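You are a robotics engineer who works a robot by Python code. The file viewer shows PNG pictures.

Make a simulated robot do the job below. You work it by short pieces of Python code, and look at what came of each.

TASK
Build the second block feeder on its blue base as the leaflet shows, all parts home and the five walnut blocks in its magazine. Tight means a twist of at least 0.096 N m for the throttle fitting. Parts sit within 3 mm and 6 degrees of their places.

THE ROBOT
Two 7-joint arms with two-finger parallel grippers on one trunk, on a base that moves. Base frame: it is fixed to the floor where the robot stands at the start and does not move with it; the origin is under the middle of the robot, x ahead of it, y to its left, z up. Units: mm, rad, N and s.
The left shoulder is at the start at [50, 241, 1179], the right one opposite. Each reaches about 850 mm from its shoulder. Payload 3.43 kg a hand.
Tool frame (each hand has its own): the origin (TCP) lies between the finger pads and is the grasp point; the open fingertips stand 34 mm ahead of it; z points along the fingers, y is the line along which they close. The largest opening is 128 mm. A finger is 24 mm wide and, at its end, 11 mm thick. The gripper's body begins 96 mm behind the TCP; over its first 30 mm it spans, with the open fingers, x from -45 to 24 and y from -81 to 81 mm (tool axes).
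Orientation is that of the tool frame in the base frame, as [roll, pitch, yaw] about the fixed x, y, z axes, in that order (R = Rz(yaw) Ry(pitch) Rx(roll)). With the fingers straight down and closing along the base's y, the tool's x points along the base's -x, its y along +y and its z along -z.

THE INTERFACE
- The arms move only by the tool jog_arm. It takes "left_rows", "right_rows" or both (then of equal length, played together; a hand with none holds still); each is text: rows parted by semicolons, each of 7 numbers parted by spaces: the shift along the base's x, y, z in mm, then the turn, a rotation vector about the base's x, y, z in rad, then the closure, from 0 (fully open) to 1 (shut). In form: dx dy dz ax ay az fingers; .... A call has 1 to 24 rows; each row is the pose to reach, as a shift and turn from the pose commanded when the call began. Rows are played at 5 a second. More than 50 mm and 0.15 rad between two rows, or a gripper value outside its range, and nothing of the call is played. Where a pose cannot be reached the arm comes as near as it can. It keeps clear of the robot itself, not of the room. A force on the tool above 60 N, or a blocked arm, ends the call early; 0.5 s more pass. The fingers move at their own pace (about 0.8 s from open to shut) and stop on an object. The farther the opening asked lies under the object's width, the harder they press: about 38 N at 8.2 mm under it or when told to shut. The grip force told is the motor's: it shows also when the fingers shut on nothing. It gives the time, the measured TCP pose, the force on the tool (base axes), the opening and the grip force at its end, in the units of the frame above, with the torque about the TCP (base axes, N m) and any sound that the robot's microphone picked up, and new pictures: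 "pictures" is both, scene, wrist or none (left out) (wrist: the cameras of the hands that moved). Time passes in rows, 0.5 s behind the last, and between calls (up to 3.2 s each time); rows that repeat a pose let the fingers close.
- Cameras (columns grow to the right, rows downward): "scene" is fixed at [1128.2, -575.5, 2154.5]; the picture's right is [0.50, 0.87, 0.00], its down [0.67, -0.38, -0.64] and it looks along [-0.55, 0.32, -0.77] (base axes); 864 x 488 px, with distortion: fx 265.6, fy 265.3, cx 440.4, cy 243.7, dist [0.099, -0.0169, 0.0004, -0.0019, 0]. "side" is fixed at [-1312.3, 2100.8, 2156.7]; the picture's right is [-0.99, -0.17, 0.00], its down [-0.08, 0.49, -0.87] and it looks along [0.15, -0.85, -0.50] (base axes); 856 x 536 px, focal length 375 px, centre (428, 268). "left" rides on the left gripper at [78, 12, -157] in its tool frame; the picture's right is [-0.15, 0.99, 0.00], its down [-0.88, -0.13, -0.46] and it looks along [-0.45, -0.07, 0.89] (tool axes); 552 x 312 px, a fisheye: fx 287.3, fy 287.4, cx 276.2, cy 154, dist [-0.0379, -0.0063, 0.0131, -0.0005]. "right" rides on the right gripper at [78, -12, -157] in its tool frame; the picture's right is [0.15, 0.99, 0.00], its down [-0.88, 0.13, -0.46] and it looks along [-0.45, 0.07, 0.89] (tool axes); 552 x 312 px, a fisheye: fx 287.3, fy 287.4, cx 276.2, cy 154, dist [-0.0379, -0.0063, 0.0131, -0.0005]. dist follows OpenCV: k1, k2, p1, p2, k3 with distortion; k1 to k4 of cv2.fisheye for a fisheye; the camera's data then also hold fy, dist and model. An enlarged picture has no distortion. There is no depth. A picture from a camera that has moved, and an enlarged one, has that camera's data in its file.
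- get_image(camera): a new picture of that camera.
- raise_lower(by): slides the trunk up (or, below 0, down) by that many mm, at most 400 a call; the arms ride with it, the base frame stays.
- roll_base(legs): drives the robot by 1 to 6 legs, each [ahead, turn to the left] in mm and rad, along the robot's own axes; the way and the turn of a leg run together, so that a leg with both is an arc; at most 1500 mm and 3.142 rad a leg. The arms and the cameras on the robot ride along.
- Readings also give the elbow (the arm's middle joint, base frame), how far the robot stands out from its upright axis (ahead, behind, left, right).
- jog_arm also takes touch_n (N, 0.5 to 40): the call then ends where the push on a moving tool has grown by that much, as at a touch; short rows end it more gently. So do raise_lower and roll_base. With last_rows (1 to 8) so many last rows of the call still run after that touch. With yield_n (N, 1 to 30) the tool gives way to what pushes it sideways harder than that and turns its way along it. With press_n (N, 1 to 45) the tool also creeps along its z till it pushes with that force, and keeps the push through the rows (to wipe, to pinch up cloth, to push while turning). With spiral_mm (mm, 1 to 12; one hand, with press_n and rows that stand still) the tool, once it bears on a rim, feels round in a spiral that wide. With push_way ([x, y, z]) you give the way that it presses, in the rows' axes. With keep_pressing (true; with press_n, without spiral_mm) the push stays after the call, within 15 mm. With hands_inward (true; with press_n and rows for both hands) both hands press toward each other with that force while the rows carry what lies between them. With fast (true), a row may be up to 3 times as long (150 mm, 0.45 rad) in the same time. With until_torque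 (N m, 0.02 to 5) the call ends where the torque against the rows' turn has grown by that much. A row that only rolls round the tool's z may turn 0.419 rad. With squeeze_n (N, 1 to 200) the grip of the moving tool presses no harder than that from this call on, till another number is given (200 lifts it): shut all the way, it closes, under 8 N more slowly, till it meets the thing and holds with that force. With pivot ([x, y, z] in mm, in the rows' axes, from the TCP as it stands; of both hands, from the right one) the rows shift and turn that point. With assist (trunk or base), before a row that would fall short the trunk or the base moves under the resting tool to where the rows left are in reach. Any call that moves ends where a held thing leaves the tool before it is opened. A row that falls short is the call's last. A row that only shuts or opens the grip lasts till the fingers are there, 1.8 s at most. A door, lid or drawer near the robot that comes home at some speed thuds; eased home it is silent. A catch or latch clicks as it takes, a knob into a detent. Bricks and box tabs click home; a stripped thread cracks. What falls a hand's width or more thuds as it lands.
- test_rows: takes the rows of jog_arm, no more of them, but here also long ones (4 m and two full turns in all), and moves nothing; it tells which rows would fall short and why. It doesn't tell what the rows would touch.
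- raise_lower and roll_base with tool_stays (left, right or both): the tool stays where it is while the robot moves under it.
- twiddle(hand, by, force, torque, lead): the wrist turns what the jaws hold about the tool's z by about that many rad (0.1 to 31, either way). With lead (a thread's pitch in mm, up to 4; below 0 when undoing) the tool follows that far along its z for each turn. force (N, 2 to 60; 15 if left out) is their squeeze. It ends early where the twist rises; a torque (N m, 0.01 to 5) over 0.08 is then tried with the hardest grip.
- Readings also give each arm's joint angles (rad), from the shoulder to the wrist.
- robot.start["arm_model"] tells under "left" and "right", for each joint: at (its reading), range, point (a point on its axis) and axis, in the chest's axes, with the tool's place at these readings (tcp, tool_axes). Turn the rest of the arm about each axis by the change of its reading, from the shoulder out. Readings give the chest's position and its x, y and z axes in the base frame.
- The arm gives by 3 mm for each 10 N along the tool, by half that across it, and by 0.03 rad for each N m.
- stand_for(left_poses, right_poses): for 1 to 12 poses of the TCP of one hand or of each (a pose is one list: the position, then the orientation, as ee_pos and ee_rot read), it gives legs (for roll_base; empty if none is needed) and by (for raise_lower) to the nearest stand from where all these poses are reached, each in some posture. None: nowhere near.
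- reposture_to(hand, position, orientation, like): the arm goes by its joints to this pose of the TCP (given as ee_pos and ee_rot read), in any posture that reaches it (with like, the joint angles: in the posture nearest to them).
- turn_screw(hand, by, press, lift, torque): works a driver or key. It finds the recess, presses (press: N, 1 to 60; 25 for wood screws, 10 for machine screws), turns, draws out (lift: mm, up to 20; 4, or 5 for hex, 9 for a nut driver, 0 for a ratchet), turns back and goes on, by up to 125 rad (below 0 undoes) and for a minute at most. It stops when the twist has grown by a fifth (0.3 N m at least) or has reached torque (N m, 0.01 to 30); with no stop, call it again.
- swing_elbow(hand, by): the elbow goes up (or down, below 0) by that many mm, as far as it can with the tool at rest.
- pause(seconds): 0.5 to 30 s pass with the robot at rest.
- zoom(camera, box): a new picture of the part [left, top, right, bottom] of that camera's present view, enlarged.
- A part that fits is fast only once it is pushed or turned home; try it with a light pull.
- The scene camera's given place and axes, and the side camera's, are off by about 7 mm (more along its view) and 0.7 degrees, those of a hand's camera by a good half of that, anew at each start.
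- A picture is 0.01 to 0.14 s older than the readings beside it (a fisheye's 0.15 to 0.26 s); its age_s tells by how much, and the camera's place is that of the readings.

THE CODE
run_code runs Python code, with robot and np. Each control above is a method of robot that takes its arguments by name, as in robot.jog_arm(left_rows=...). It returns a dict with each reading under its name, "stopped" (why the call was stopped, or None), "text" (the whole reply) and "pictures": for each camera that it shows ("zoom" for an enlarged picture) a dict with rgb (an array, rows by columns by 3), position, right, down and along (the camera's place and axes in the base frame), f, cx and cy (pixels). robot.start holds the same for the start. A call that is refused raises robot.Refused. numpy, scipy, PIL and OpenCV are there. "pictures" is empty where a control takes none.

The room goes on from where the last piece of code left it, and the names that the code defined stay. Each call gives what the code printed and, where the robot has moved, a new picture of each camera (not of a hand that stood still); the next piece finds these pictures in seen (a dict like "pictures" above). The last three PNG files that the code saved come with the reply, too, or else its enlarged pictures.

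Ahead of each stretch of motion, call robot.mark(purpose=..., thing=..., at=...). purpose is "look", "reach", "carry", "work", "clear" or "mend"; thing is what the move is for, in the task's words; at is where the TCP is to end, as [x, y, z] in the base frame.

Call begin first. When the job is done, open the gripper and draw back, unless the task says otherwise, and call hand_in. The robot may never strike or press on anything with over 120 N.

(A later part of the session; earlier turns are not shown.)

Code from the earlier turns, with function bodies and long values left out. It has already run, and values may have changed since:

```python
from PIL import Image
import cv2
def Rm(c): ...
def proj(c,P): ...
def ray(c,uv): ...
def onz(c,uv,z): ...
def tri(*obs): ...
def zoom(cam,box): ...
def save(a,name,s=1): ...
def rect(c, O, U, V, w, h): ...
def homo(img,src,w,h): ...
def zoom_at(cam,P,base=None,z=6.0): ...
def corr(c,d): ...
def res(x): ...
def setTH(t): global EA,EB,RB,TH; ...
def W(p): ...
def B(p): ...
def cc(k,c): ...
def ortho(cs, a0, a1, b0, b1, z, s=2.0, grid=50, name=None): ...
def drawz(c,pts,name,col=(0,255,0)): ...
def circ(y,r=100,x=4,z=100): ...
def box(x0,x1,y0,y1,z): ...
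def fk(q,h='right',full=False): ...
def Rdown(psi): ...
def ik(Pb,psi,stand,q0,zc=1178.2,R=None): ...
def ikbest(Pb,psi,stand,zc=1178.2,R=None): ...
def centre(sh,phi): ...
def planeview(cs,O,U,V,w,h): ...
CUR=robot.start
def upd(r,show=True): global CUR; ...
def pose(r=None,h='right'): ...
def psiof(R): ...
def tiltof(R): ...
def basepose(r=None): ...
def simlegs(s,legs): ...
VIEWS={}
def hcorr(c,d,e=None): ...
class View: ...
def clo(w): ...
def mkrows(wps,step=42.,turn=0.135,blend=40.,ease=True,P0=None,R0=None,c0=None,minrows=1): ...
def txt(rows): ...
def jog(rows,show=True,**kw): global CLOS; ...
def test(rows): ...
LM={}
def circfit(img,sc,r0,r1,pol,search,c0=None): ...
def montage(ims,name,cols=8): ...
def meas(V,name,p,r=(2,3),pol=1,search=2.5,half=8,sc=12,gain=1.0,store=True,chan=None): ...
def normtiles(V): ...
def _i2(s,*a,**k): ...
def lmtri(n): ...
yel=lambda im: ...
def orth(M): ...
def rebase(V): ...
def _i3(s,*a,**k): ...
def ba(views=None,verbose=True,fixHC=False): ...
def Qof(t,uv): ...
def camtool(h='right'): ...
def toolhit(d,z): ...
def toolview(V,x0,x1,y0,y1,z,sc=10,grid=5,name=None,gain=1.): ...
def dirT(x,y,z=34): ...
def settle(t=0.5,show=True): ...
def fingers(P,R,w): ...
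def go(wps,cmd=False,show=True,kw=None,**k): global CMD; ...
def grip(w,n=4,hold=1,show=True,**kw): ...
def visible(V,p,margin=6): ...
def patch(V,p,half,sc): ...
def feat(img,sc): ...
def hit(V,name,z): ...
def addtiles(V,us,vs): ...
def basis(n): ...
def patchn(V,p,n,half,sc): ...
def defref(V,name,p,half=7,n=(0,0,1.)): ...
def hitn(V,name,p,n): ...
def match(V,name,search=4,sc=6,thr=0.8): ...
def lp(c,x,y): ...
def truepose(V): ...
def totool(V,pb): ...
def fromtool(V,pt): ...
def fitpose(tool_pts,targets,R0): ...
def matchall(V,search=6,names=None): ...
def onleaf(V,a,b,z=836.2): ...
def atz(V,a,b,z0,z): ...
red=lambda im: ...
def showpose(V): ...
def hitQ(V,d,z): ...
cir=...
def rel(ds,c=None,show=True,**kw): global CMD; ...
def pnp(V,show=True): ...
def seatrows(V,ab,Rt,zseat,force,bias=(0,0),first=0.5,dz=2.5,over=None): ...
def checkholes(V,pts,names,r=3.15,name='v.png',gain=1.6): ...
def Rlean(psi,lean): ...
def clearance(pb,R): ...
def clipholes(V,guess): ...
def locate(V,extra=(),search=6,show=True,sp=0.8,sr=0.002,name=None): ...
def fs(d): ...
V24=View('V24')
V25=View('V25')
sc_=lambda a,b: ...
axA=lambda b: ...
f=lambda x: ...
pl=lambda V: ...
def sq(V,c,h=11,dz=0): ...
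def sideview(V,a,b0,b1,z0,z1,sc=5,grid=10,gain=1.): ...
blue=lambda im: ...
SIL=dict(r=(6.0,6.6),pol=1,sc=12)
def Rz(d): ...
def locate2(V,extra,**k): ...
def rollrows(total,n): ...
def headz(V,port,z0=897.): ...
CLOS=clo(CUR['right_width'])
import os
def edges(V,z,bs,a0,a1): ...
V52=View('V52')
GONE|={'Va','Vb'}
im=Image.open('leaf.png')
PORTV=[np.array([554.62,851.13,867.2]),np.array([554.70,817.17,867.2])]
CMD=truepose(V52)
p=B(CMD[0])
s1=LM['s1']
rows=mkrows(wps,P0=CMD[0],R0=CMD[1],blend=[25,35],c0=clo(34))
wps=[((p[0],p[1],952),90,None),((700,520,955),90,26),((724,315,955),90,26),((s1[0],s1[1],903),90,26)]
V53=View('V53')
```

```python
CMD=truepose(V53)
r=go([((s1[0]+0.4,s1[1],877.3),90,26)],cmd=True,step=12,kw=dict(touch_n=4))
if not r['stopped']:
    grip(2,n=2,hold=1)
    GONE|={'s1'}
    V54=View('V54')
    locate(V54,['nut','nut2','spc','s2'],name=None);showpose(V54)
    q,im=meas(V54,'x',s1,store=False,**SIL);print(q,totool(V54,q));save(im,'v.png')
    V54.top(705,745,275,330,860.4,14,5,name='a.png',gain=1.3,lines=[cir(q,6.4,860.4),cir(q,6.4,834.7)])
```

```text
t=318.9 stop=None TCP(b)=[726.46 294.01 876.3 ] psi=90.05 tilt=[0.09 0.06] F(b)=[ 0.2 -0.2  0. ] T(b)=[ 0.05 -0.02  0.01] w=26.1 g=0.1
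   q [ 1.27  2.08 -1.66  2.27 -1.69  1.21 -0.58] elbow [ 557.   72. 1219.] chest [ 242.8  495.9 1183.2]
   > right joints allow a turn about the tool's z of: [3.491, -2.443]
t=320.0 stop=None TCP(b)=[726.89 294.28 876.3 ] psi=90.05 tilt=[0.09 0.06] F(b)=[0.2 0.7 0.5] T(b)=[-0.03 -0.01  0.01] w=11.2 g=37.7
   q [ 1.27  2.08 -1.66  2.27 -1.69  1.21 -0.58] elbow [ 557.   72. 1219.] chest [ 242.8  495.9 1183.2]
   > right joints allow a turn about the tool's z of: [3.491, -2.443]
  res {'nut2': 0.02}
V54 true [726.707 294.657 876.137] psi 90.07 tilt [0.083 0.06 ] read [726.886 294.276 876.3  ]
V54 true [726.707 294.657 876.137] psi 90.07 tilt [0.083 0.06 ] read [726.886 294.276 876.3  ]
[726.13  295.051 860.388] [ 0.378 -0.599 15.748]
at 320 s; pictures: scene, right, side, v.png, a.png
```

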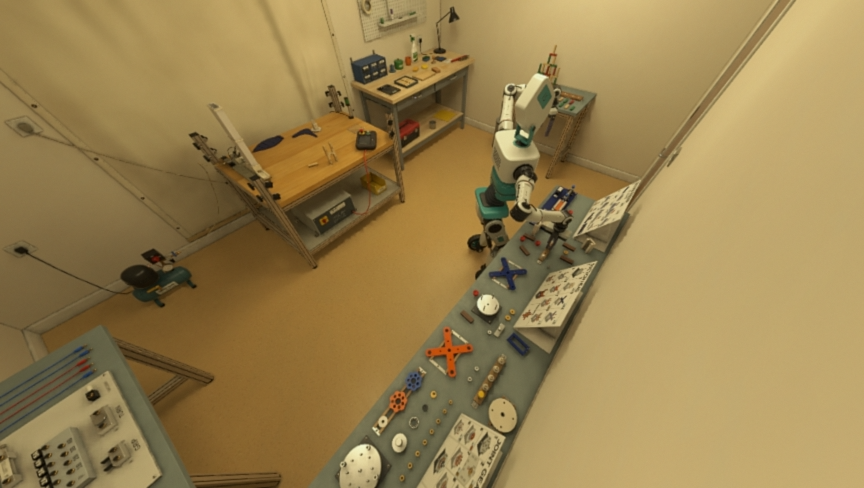

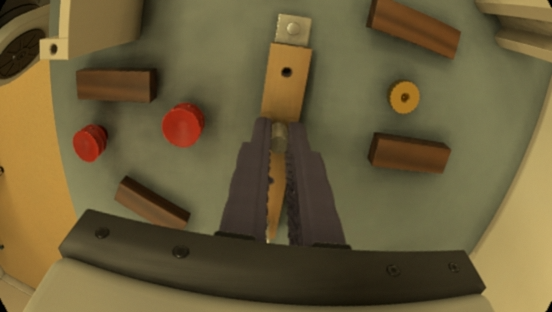

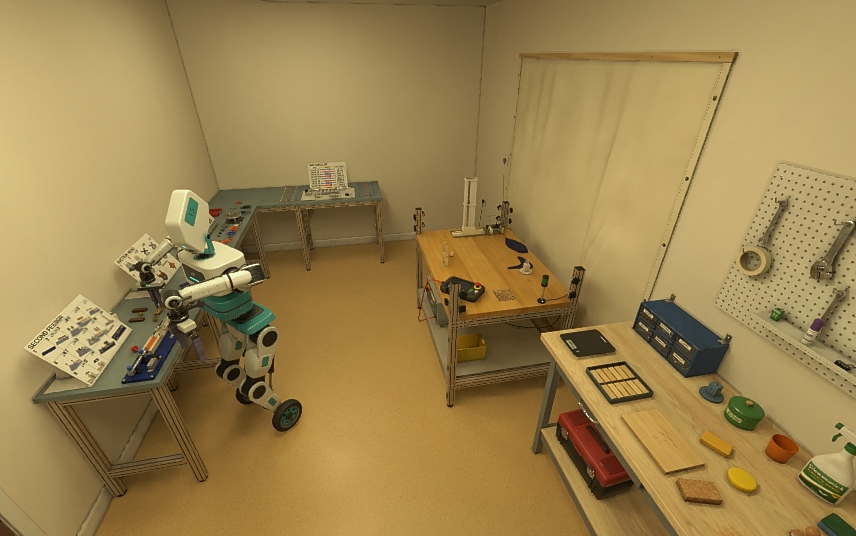

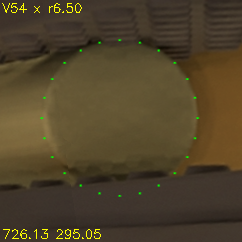

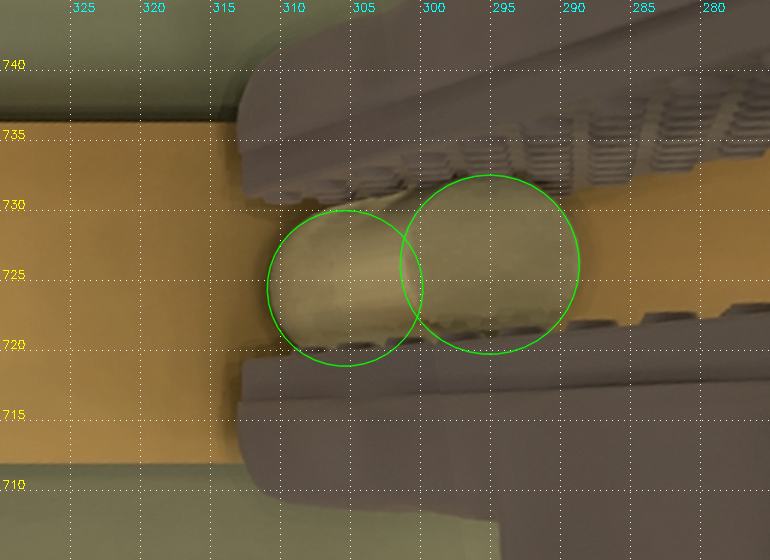

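```python
gs=totool(V54,q);Pg,Rg=truepose(V54);gb=totool(V54,(q[0],q[1],834.7));print(gs,gb)
def sil_carry(V,gb,port,hover=16):
    global CMD
    Pg,Rg=truepose(V);CMD=(Pg,Rg);p=B(Pg);off=B(Rg@gb);tgt=port-off
    robot.mark(purpose='carry',thing='silencer',at=list(map(float,W(tgt+[0,0,hover]))))
    wps=[((p[0],p[1],968),None,None),((700,520,970),None,None),((tgt[0],tgt[1]-8,970),None,None),(tgt+[0,0,hover],None,None)]
    rows=mkrows(wps,P0=Pg,R0=Rg,blend=[35,120,25])
    rows=np.r_[[[0,0,6,0,0,0,CLOS]],rows]
    r=jog(rows);return tgt
tgt=sil_carry(V54,gb,PORTV[0]);print(tgt)
settle()
V55=View('V55')
locate(V55,['C1bt','scA','scB'],name='lm.png');showpose(V55)
pt=fromtool(V55,gs);q,im=meas(V55,'x',pt,store=False,**SIL);print(q,totool(V55,q))
pb_=fromtool(V55,gb)
V55.top(535,575,825,880,pt[2],14,5,name='a.png',gain=1.3,lines=[cir(q,6.4,q[2]),cir(pb_,6.4,pb_[2]),cir(PORTV[0],4.1,867.2)])
```

```text
[ 0.378 -0.599 15.748] [ 0.351 -0.636 41.436]
t=324.3 stop=None TCP(b)=[556.33 849.57 925.6 ] psi=89.94 tilt=[-0.21  0.  ] F(b)=[0.3 0.2 0.7] T(b)=[-0.03  0.    0.01] w=11.2 g=37.4
   q [ 1.45  0.09 -1.46  1.35 -1.71  1.64  0.46] elbow [ 673.  572. 1145.] chest [ 243.3  494.5 1178.4]
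   > right joints allow a turn about the tool's z of: [2.618, -3.316]
[555.196 850.736 908.637]
t=324.8 stop=None TCP(b)=[556.27 849.7  925.5 ] psi=89.94 tilt=[-0.21 -0.11] F(b)=[ 0.7 -0.7 -0.4] T(b)=[-0.02  0.01 -0.04] w=11.2 g=37.9
   q [ 1.45  0.09 -1.46  1.35 -1.71  1.64  0.46] elbow [ 673.  575. 1141.] chest [ 243.4  494.5 1178.4]
  res {'fh': 0.09, 'C1bt': 0.04, 'scA': 0.05, 'scB': 0.17}
V55 true [555.753 850.464 925.128] psi 89.93 tilt [-0.254 -0.097] read [556.268 849.704 925.5  ]
V55 true [555.753 850.464 925.128] psi 89.93 tilt [-0.254 -0.097] read [556.268 849.704 925.5  ]
[555.031 850.548 909.382] [ 0.11  -0.652 15.749]
at 325 s; pictures: scene, right, side, lm.png, a.png
```

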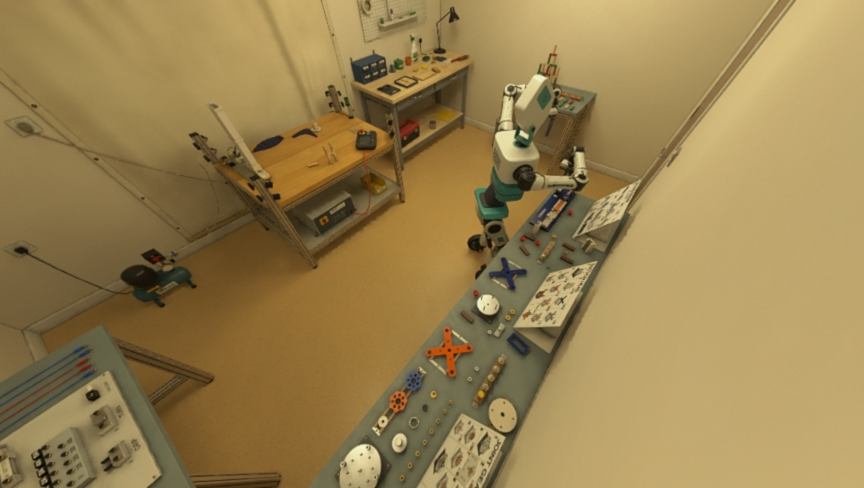

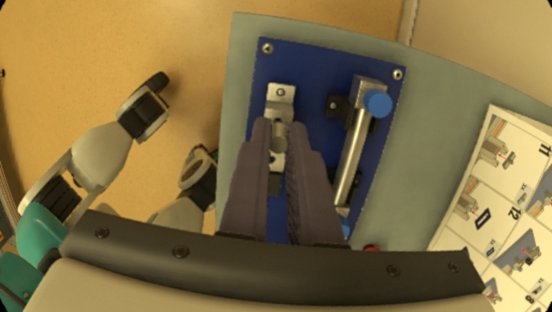

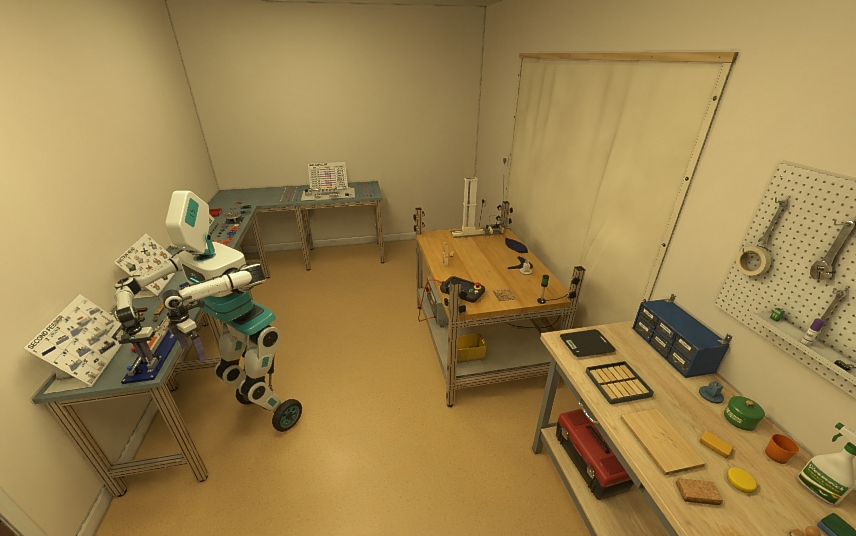

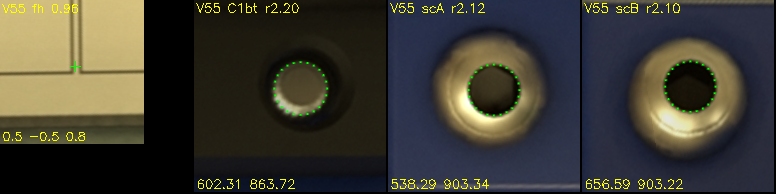

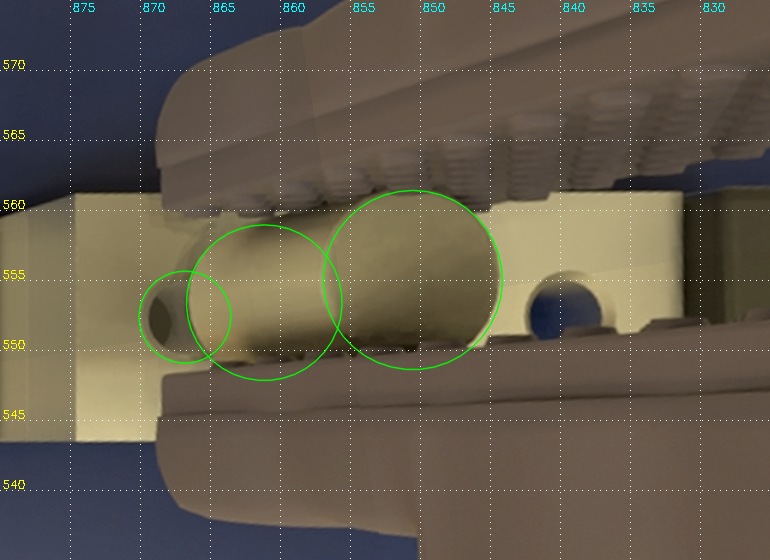

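```python
gb1=np.array([0.25,-0.65,41.4]);Rt=Rdown(90)
ab,Rt=fitpose([gb1],[PORTV[0]],Rt);zs=867.2+41.4
robot.mark(purpose='work',thing='silencer',at=list(map(float,W((*ab,zs)))))
r=jog(seatrows(V55,ab,Rt,zs,15),touch_n=15)
```

```text
correct [-0.48  0.42] turn [ 0.1  -0.25  0.07] to go 16.5
t=327.7 stop=stopped in row 12 (right hand): the force on the tool changed by as much as was asked; the commanded pose now lies on the row's line, as far along as the tool got TCP(b)=[555.23 851.49 908.6 ] psi=89.88 tilt=[ 0.09 -0.17] F(b)=[-0.1 -3.7  3.7] T(b)=[-0.11  0.06  0.02] w=11.2 g=38.0
   q [ 1.43  0.08 -1.48  1.34 -1.73  1.62  0.46] elbow [ 670.  572. 1132.] chest [ 243.1  494.1 1178.3]
   > right joints allow a turn about the tool's z of: [2.618, -3.316]
   > heard: snap
   > stopped in row 12 (right hand): the force on the tool changed by as much as was asked; the commanded pose now lies on the row's line, as far along as the tool got
at 328 s; pictures: scene, right, side
```

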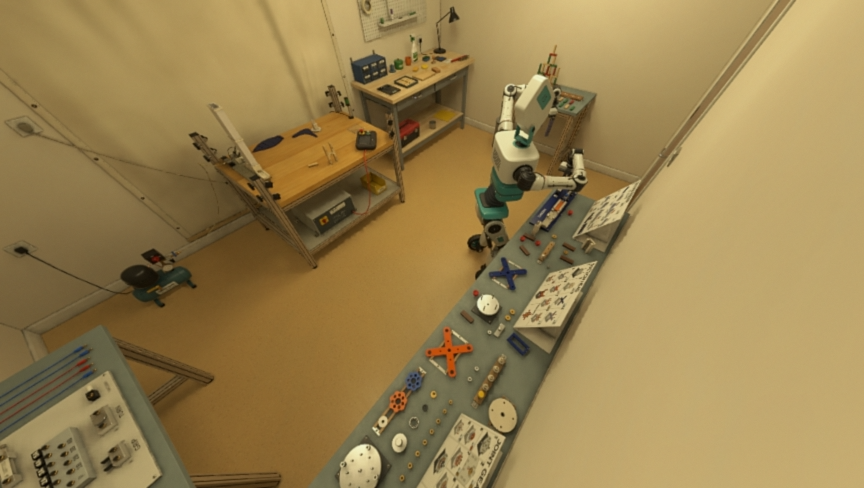

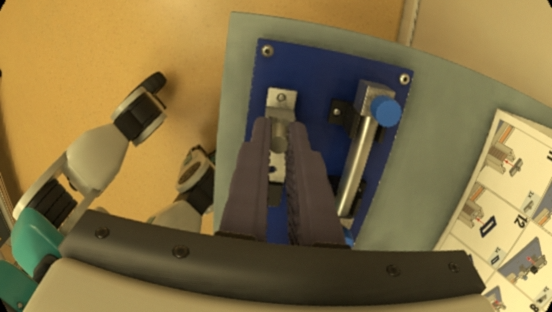

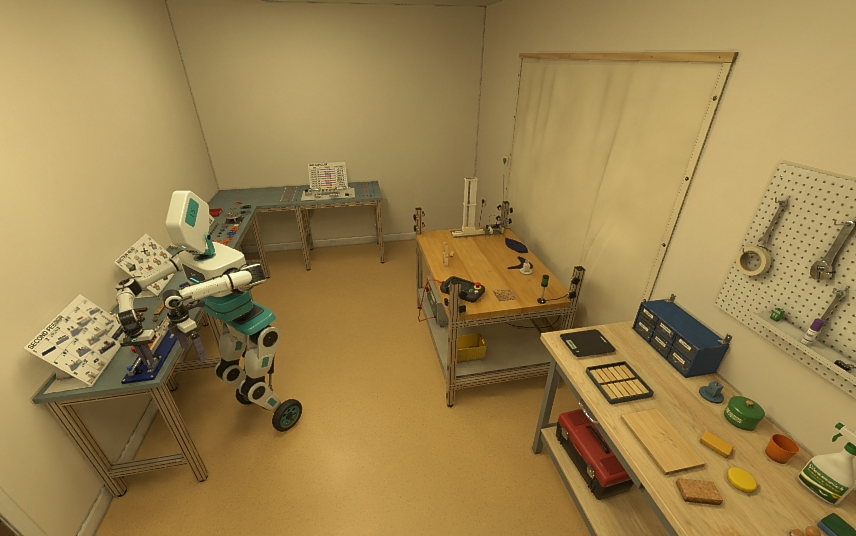

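```python
CMD=pose();p=B(CMD[0]);s2=LM['s2']
wps=[((p[0],p[1],955),90,None),((700,520,955),90,26),((725,228,955),90,26),((s2[0]+.4,s2[1],903),90,26)]
rows=mkrows(wps,P0=CMD[0],R0=CMD[1],blend=[22,120,30],c0=clo(26));test(rows)
robot.mark(purpose='clear',thing='silencer',at=list(map(float,W((p[0],p[1],945)))))
grip(26,n=1,hold=0,show=False)
robot.mark(purpose='reach',thing='silencer',at=list(map(float,W((s2[0],s2[1],877)))))
r=go(wps,cmd=True,blend=[22,120,30])
settle()
V56=View('V56')
locate(V56,['nut','nut2','spc','s2'],name='lm.png');showpose(V56)
V56.top(670,790,150,280,860.4,6,10,name='a.png',gain=1.3)
```

```text
19 every row is in reach
t=333.1 stop=None TCP(b)=[724.84 207.89 902.8 ] psi=90.11 tilt=[-0.03  0.17] F(b)=[-0.2  0.6 -0.5] T(b)=[-0.02 -0.02  0.04] w=26.2 g=0.1
   q [ 1.4   2.34 -1.66  2.18 -1.59  1.32 -0.95] elbow [ 478.   53. 1214.] chest [ 242.6  494.4 1179.7]
   > right joints allow a turn about the tool's z of: [3.84, -1.92]
t=333.6 stop=None TCP(b)=[724.87 207.99 903.2 ] psi=89.99 tilt=[0.03 0.06] F(b)=[-0.6 -0.3  0.1] T(b)=[ 0.01 -0.    0.04] w=26.2 g=0.0
   q [ 1.39  2.34 -1.66  2.18 -1.59  1.32 -0.95] elbow [ 478.   53. 1214.] chest [ 242.7  494.4 1179.7]
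  res {'spc': 0.1, 's2': 0.09}
V56 true [725.012 207.583 904.002] psi 90.04 tilt [0.064 0.051] read [724.872 207.988 903.2  ]
V56 true [725.012 207.583 904.002] psi 90.04 tilt [0.064 0.051] read [724.872 207.988 903.2  ]
at 334 s; pictures: scene, right, side, lm.png, a.png
```

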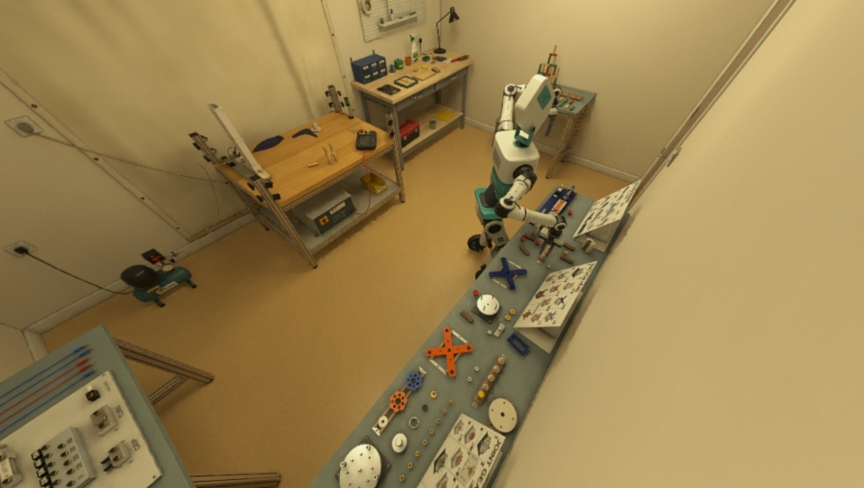

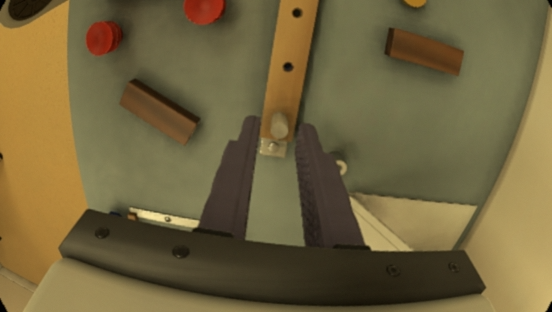

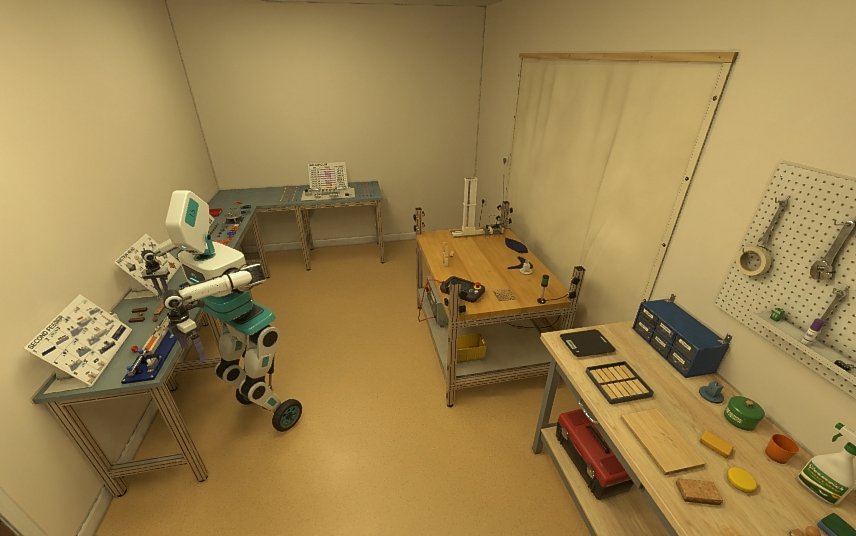

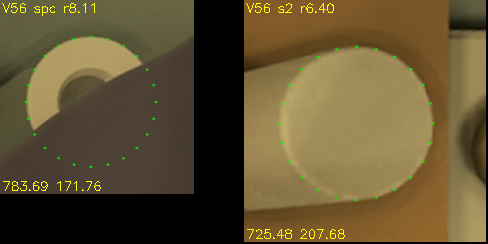

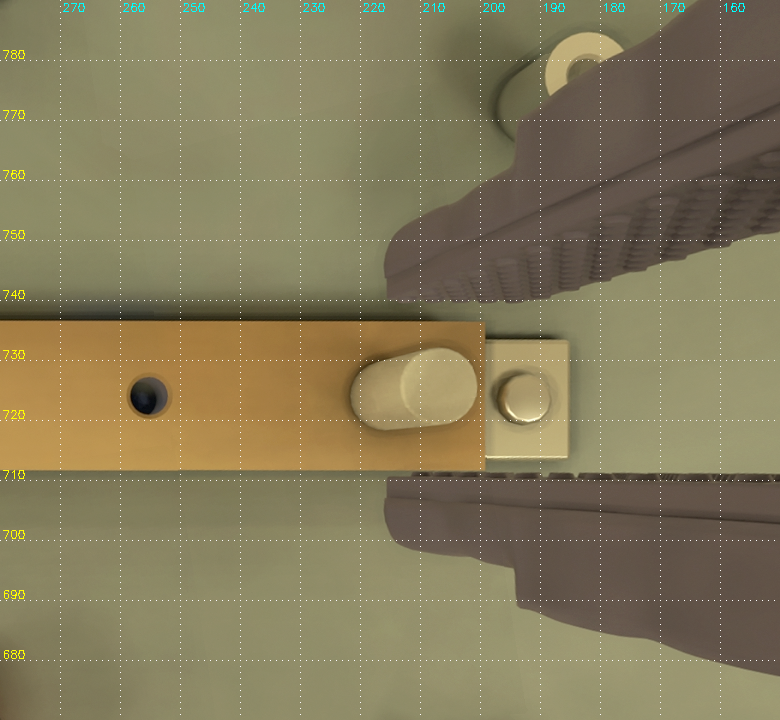

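```python
CMD=truepose(V56)
r=go([((s2[0]+0.5,s2[1],877.3),90,26)],cmd=True,step=12,kw=dict(touch_n=4))
if not r['stopped']:
    grip(2,n=2,hold=1)
    V57=View('V57')
    locate(V57,['spc','s2'],name='lm.png');showpose(V57);GONE|={'s2'}
    q,im=meas(V57,'x',s2,store=False,**SIL);print(q,totool(V57,q))
    V57.top(705,745,187,242,860.4,14,5,name='a.png',gain=1.3,lines=[cir(q,6.4,860.4),cir(q,6.4,834.7)])
```

```text
t=335.1 stop=None TCP(b)=[726.61 207.22 876.5 ] psi=89.99 tilt=[-0.03  0.06] F(b)=[-0.6  0.1  0.5] T(b)=[-0.01  0.03  0.  ] w=26.2 g=0.2
   q [ 1.39  2.31 -1.75  2.15 -1.64  1.24 -0.94] elbow [ 486.   54. 1210.] chest [ 242.7  494.4 1179.7]
   > right joints allow a turn about the tool's z of: [4.014, -1.92]
t=336.5 stop=None TCP(b)=[727.04 207.49 876.6 ] psi=89.99 tilt=[-0.03  0.06] F(b)=[ 0.1  0.7 -0.4] T(b)=[ 0.01  0.04 -0.01] w=11.1 g=37.9
   q [ 1.39  2.31 -1.75  2.15 -1.64  1.24 -0.94] elbow [ 486.   54. 1210.] chest [ 242.7  494.4 1179.7]
   > right joints allow a turn about the tool's z of: [4.014, -1.92]
  res {'spc': 0.03, 's2': 0.02}
V57 true [726.54  206.972 876.968] psi 89.99 tilt [-0.025  0.046] read [727.036 207.489 876.6  ]
V57 true [726.54  206.972 876.968] psi 89.99 tilt [-0.025  0.046] read [727.036 207.489 876.6  ]
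[725.618 206.828 860.409] [-0.157 -0.915 16.56 ]
at 337 s; pictures: scene, right, side, lm.png, a.png
```

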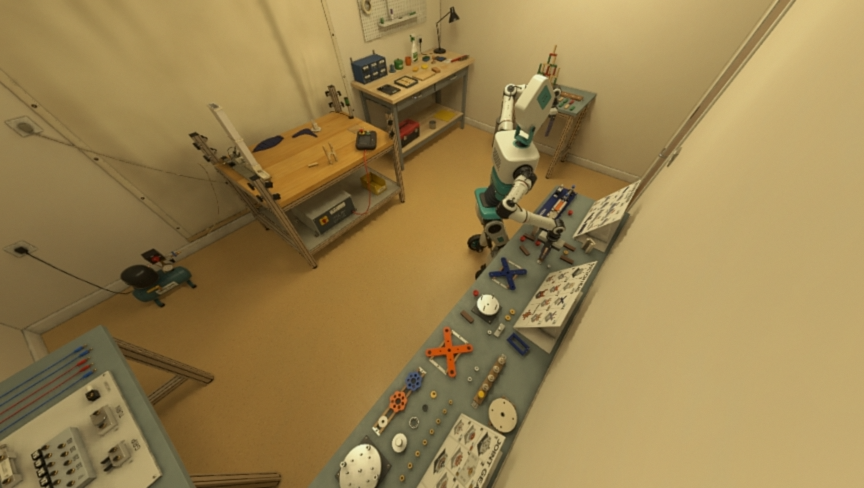

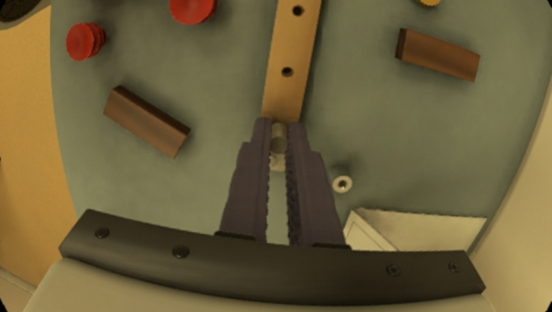

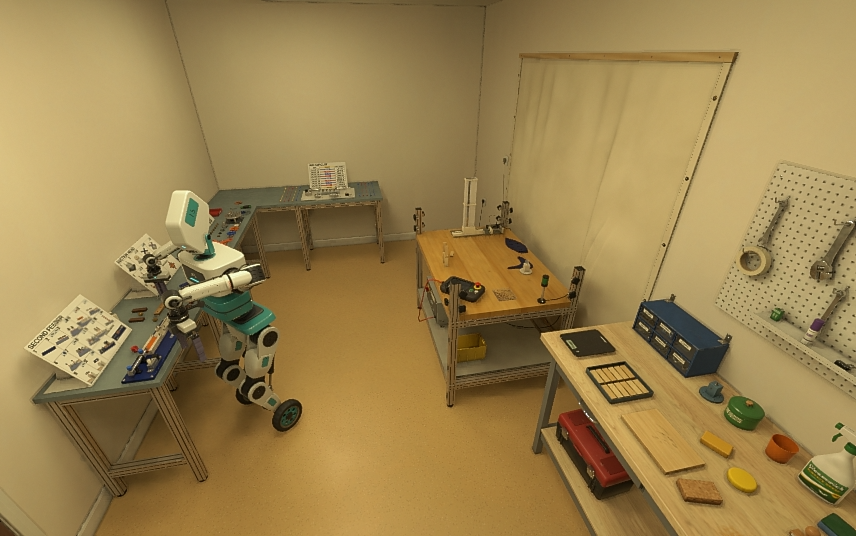

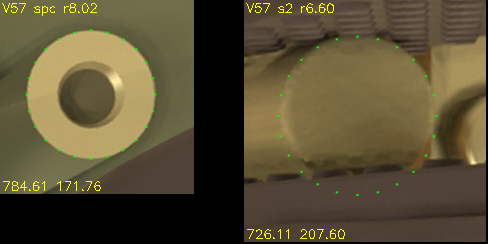

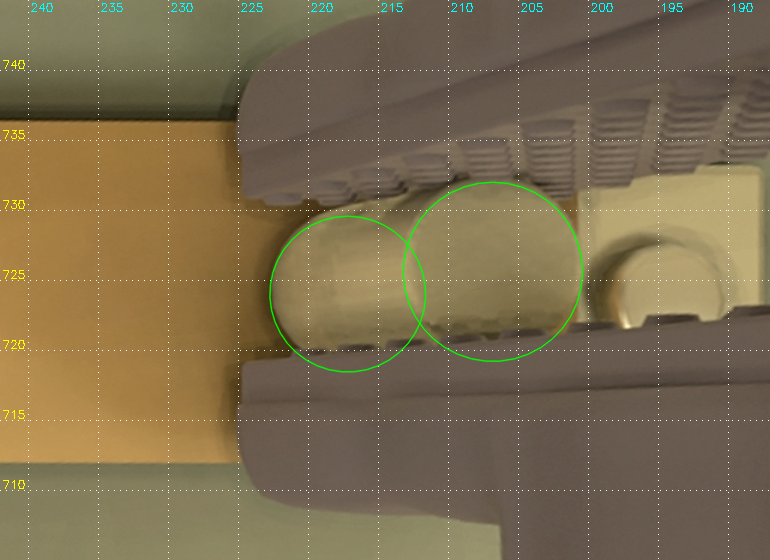

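```python
gs=totool(V57,q);gs[1]=-0.65;gb=gs+[0,0,25.7];print(gs,gb)
tgt=sil_carry(V57,gb,PORTV[1]);print(tgt)
settle()
V58=View('V58')
locate(V58,['C1bt','scA','scB'],name='lm.png');showpose(V58)
pt=fromtool(V58,gs);q,im=meas(V58,'x',pt,store=False,**SIL);print(q,totool(V58,q))
pb_=fromtool(V58,gb)
V58.top(535,575,795,870,pt[2],14,5,name='a.png',gain=1.3,lines=[cir(q,6.4,q[2]),cir(pb_,6.4,pb_[2]),cir(PORTV[1],4.1,867.2),cir(PORTV[0],6.4,867.2),cir(PORTV[0],6.4,892.9)])
```

```text
[-0.157 -0.65  16.56 ] [-0.157 -0.65  42.26 ]
t=341.1 stop=None TCP(b)=[553.86 816.82 922.  ] psi=89.99 tilt=[-0.03  0.06] F(b)=[-0.5  0.4 -0.1] T(b)=[-0.   -0.03 -0.01] w=11.1 g=38.5
   q [ 1.4   0.18 -1.42  1.53 -1.74  1.68  0.54] elbow [ 691.  551. 1128.] chest [ 242.8  495.6 1177.7]
   > right joints allow a turn about the tool's z of: [2.618, -3.491]
[555.368 817.294 909.46 ]
t=341.6 stop=None TCP(b)=[553.97 816.57 922.3 ] psi=89.99 tilt=[-0.03  0.06] F(b)=[-1.   0.3  0.7] T(b)=[-0.03  0.01  0.01] w=11.1 g=38.2
   q [ 1.4   0.18 -1.42  1.53 -1.74  1.68  0.54] elbow [ 691.  551. 1128.] chest [ 242.8  495.6 1177.7]
  res {'fh': 0.01, 'C1bt': 0.09, 'scA': 0.05, 'scB': 0.15}
V58 true [554.767 816.843 922.242] psi 90.08 tilt [-0.034  0.066] read [553.974 816.565 922.3  ]
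V58 true [554.767 816.843 922.242] psi 90.08 tilt [-0.034  0.066] read [553.974 816.565 922.3  ]
[554.156 816.78  905.682] [-0.081 -0.601 16.56 ]
at 342 s; pictures: scene, right, side, lm.png, a.png
```

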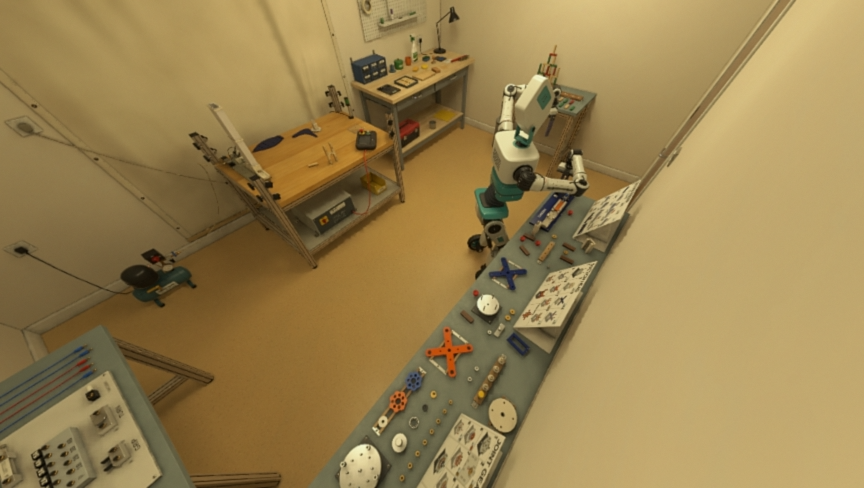

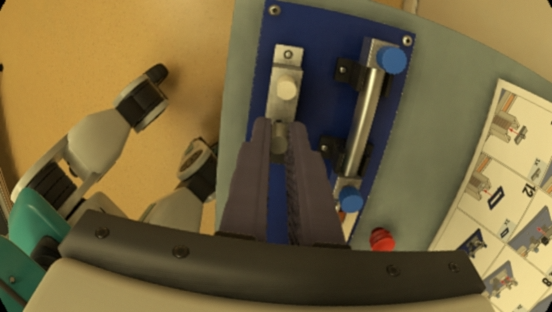

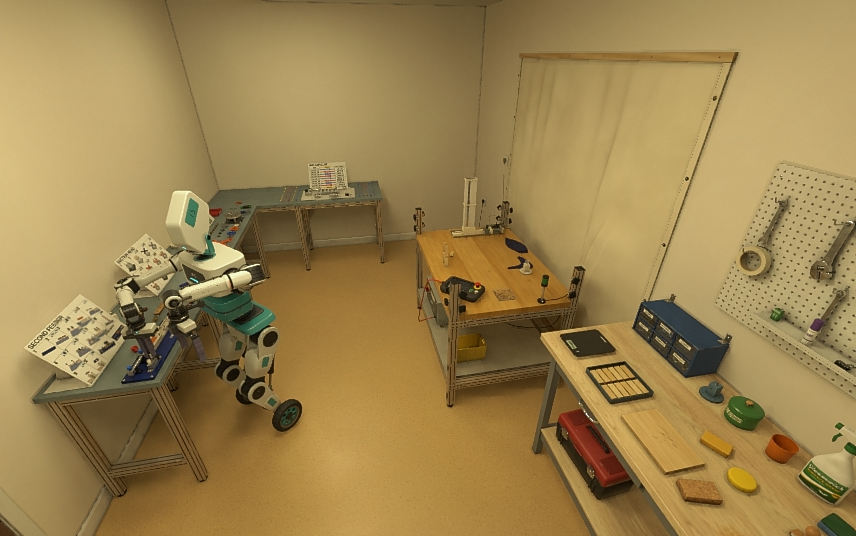

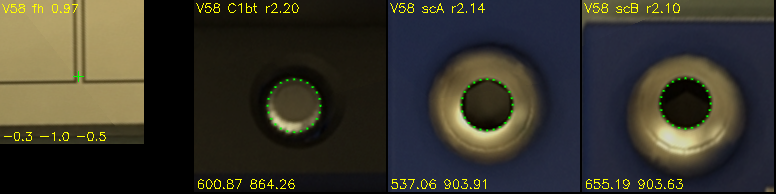

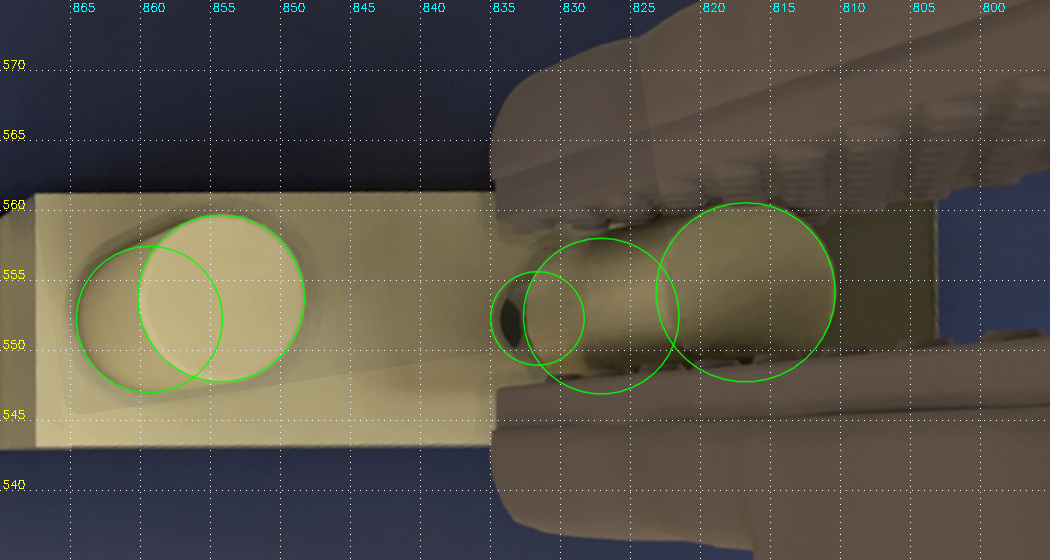

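```python
ab,Rt=fitpose([gb],[PORTV[1]],Rdown(90));zs=867.2+gb[2]
robot.mark(purpose='work',thing='silencer',at=list(map(float,W((*ab,zs)))))
r=jog(seatrows(V58,ab,Rt,zs,15),touch_n=15)
```

```text
correct [0.58 0.48] turn [-0.07 -0.03 -0.08] to go 12.8
t=344.6 stop=stopped in row 11 (right hand): the force on the tool changed by as much as was asked; the commanded pose now lies on the row's line, as far along as the tool got TCP(b)=[555.02 816.49 909.5 ] psi=90.05 tilt=[0.02 0.  ] F(b)=[-2.3 -2.9  3. ] T(b)=[-0.09  0.04  0.  ] w=11.1 g=38.1
   q [ 1.38  0.18 -1.44  1.52 -1.76  1.66  0.53] elbow [ 690.  550. 1123.] chest [ 243.6  496.  1176.6]
   > right joints allow a turn about the tool's z of: [2.618, -3.491]
   > heard: snap
   > stopped in row 11 (right hand): the force on the tool changed by as much as was asked; the commanded pose now lies on the row's line, as far along as the tool got
at 345 s; pictures: scene, right, side
```

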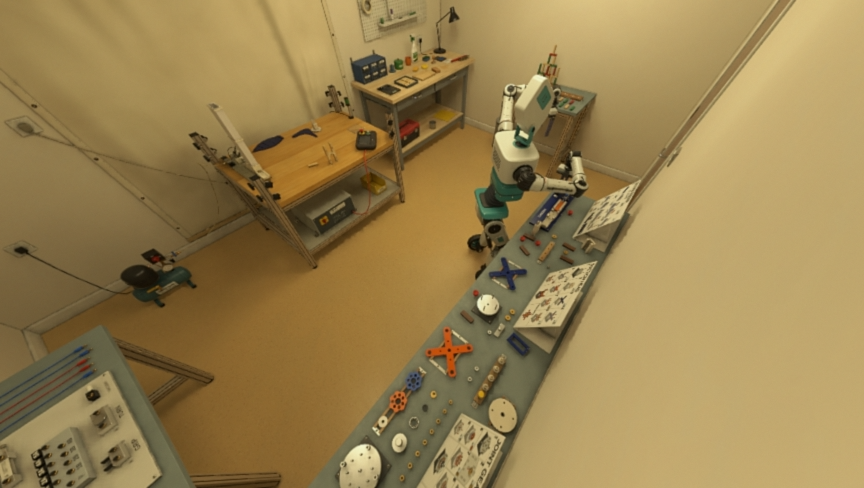

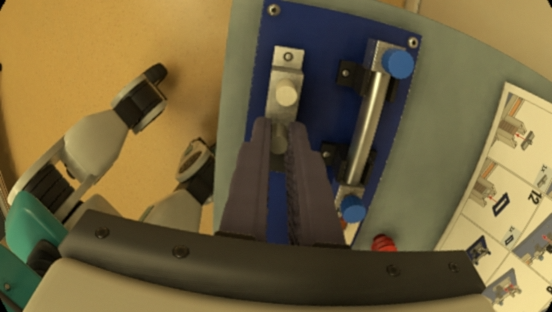

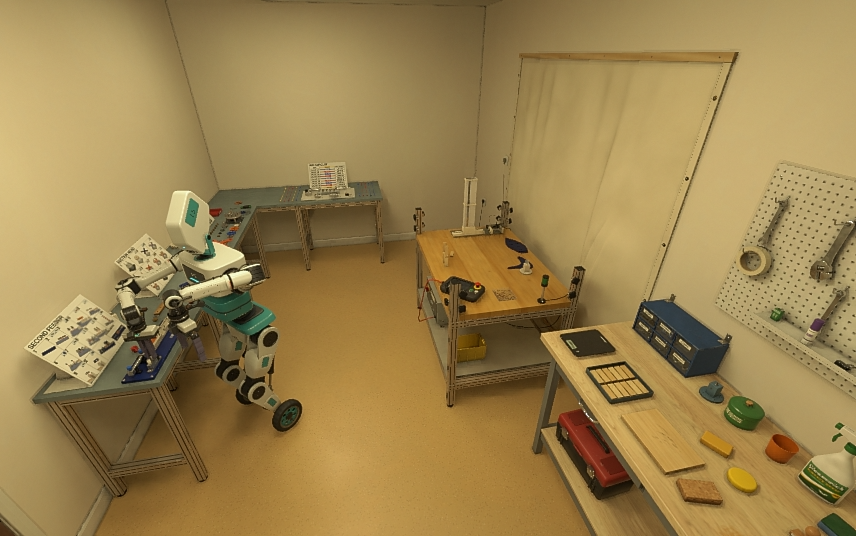

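```python
ims=[];nm=[]
for k,V in VIEWS.items():
    if V.hand=='right' and visible(V,(900,437,909.5),15):
        im=V.top(850,950,390,490,909.5,4,10,gain=1.2);cv2.putText(im,k+str(np.round(B(V.cam()['position'])).astype(int)),(40,390),0,0.5,(255,255,255),1);ims.append(im)
montage(ims[:16],'a1.png',4)
ims=[]
for k,V in VIEWS.items():
    if V.hand=='right' and visible(V,(597,377,909.5),15):
        im=V.top(550,650,327,427,909.5,4,10,gain=1.2);cv2.putText(im,k+str(np.round(B(V.cam()['position'])).astype(int)),(40,390),0,0.5,(255,255,255),1);ims.append(im)
montage(ims[:16],'a2.png',4)
```

```text
at 345 s; pictures: a1.png, a2.png
```

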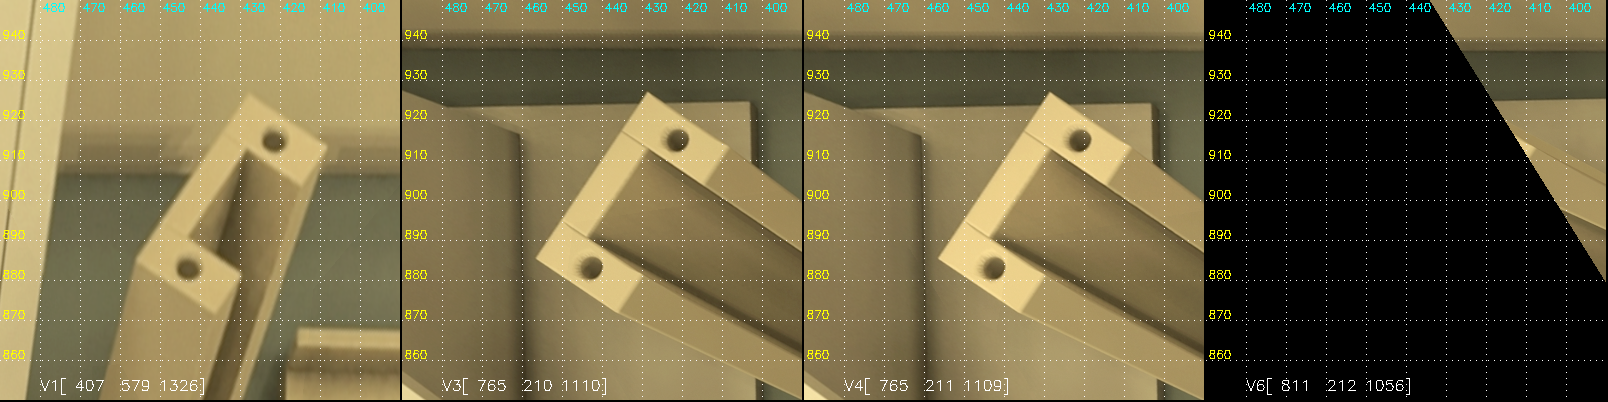

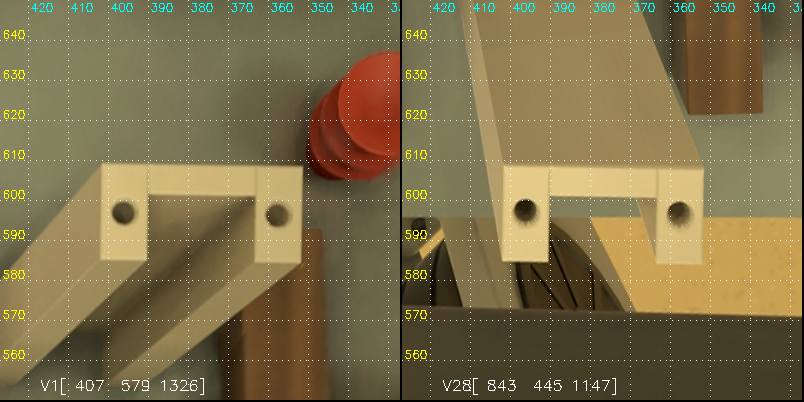

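```python
V53.top(530,900,150,440,836,2.6,20,name='a1.png',gain=1.3)
V24.top(520,940,-460,-220,834,2.6,20,name='a2.png',gain=1.3)
V25.top(520,940,-460,-220,834,2.6,20,name='a3.png',gain=1.3)
print(B(V24.cam()['position']),B(V25.cam()['position']))
print(CUR['text'])
```

```text
[ 512.154 -143.653 1157.844] [ 856.989 -466.383 1046.433]
clock: 344.6
left_ee_pos: [-174.9, 1097.8, 1123.4]
left_ee_rot: [-3.139, 0.0, -1.992]
left_contact_force: [-0.4, 0.5, 0.0]
left_torque: [-0.05, 0.02, -0.01]
left_width: 127.9
left_grip_force: 0.0
left_joint angles: [-0.279, 2.14, 0.405, 1.648, 2.119, -1.595, 0.281]
left_elbow: [-359.1, 859.6, 1337.2]
right_ee_pos: [229.6, 960.2, 909.5]
right_ee_rot: [-3.142, 0.0, 1.934]
right_contact_force: [-1.1, -3.5, 3.0]
right_torque: [-0.1, 0.01, 0.0]
right_width: 11.1
right_grip_force: 38.1
right_joint angles: [1.384, 0.185, -1.438, 1.518, -1.759, 1.658, 0.527]
right_elbow: [450.2, 758.3, 1123.0]
right joints allow a turn about the tool's z of: [2.618, -3.491]
trunk travel left (down, up): [-350.0, 51.0]
robot x, y, heading: [54.0, 548.3, 1.15]
stands out: [516.0, 280.0, 567.0, 337.0]
chest position: [52.0, 550.1, 1176.6]
chest axes: [[0.4086, 0.9127, 0.0007], [-0.9127, 0.4086, 0.0001], [-0.0002, -0.0007, 1.0]]
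heard: snap
stopped in row 11 (right hand): the force on the tool changed by as much as was asked; the commanded pose now lies on the row's line, as far along as the tool got
at 345 s; pictures: a1.png, a2.png, a3.png
```

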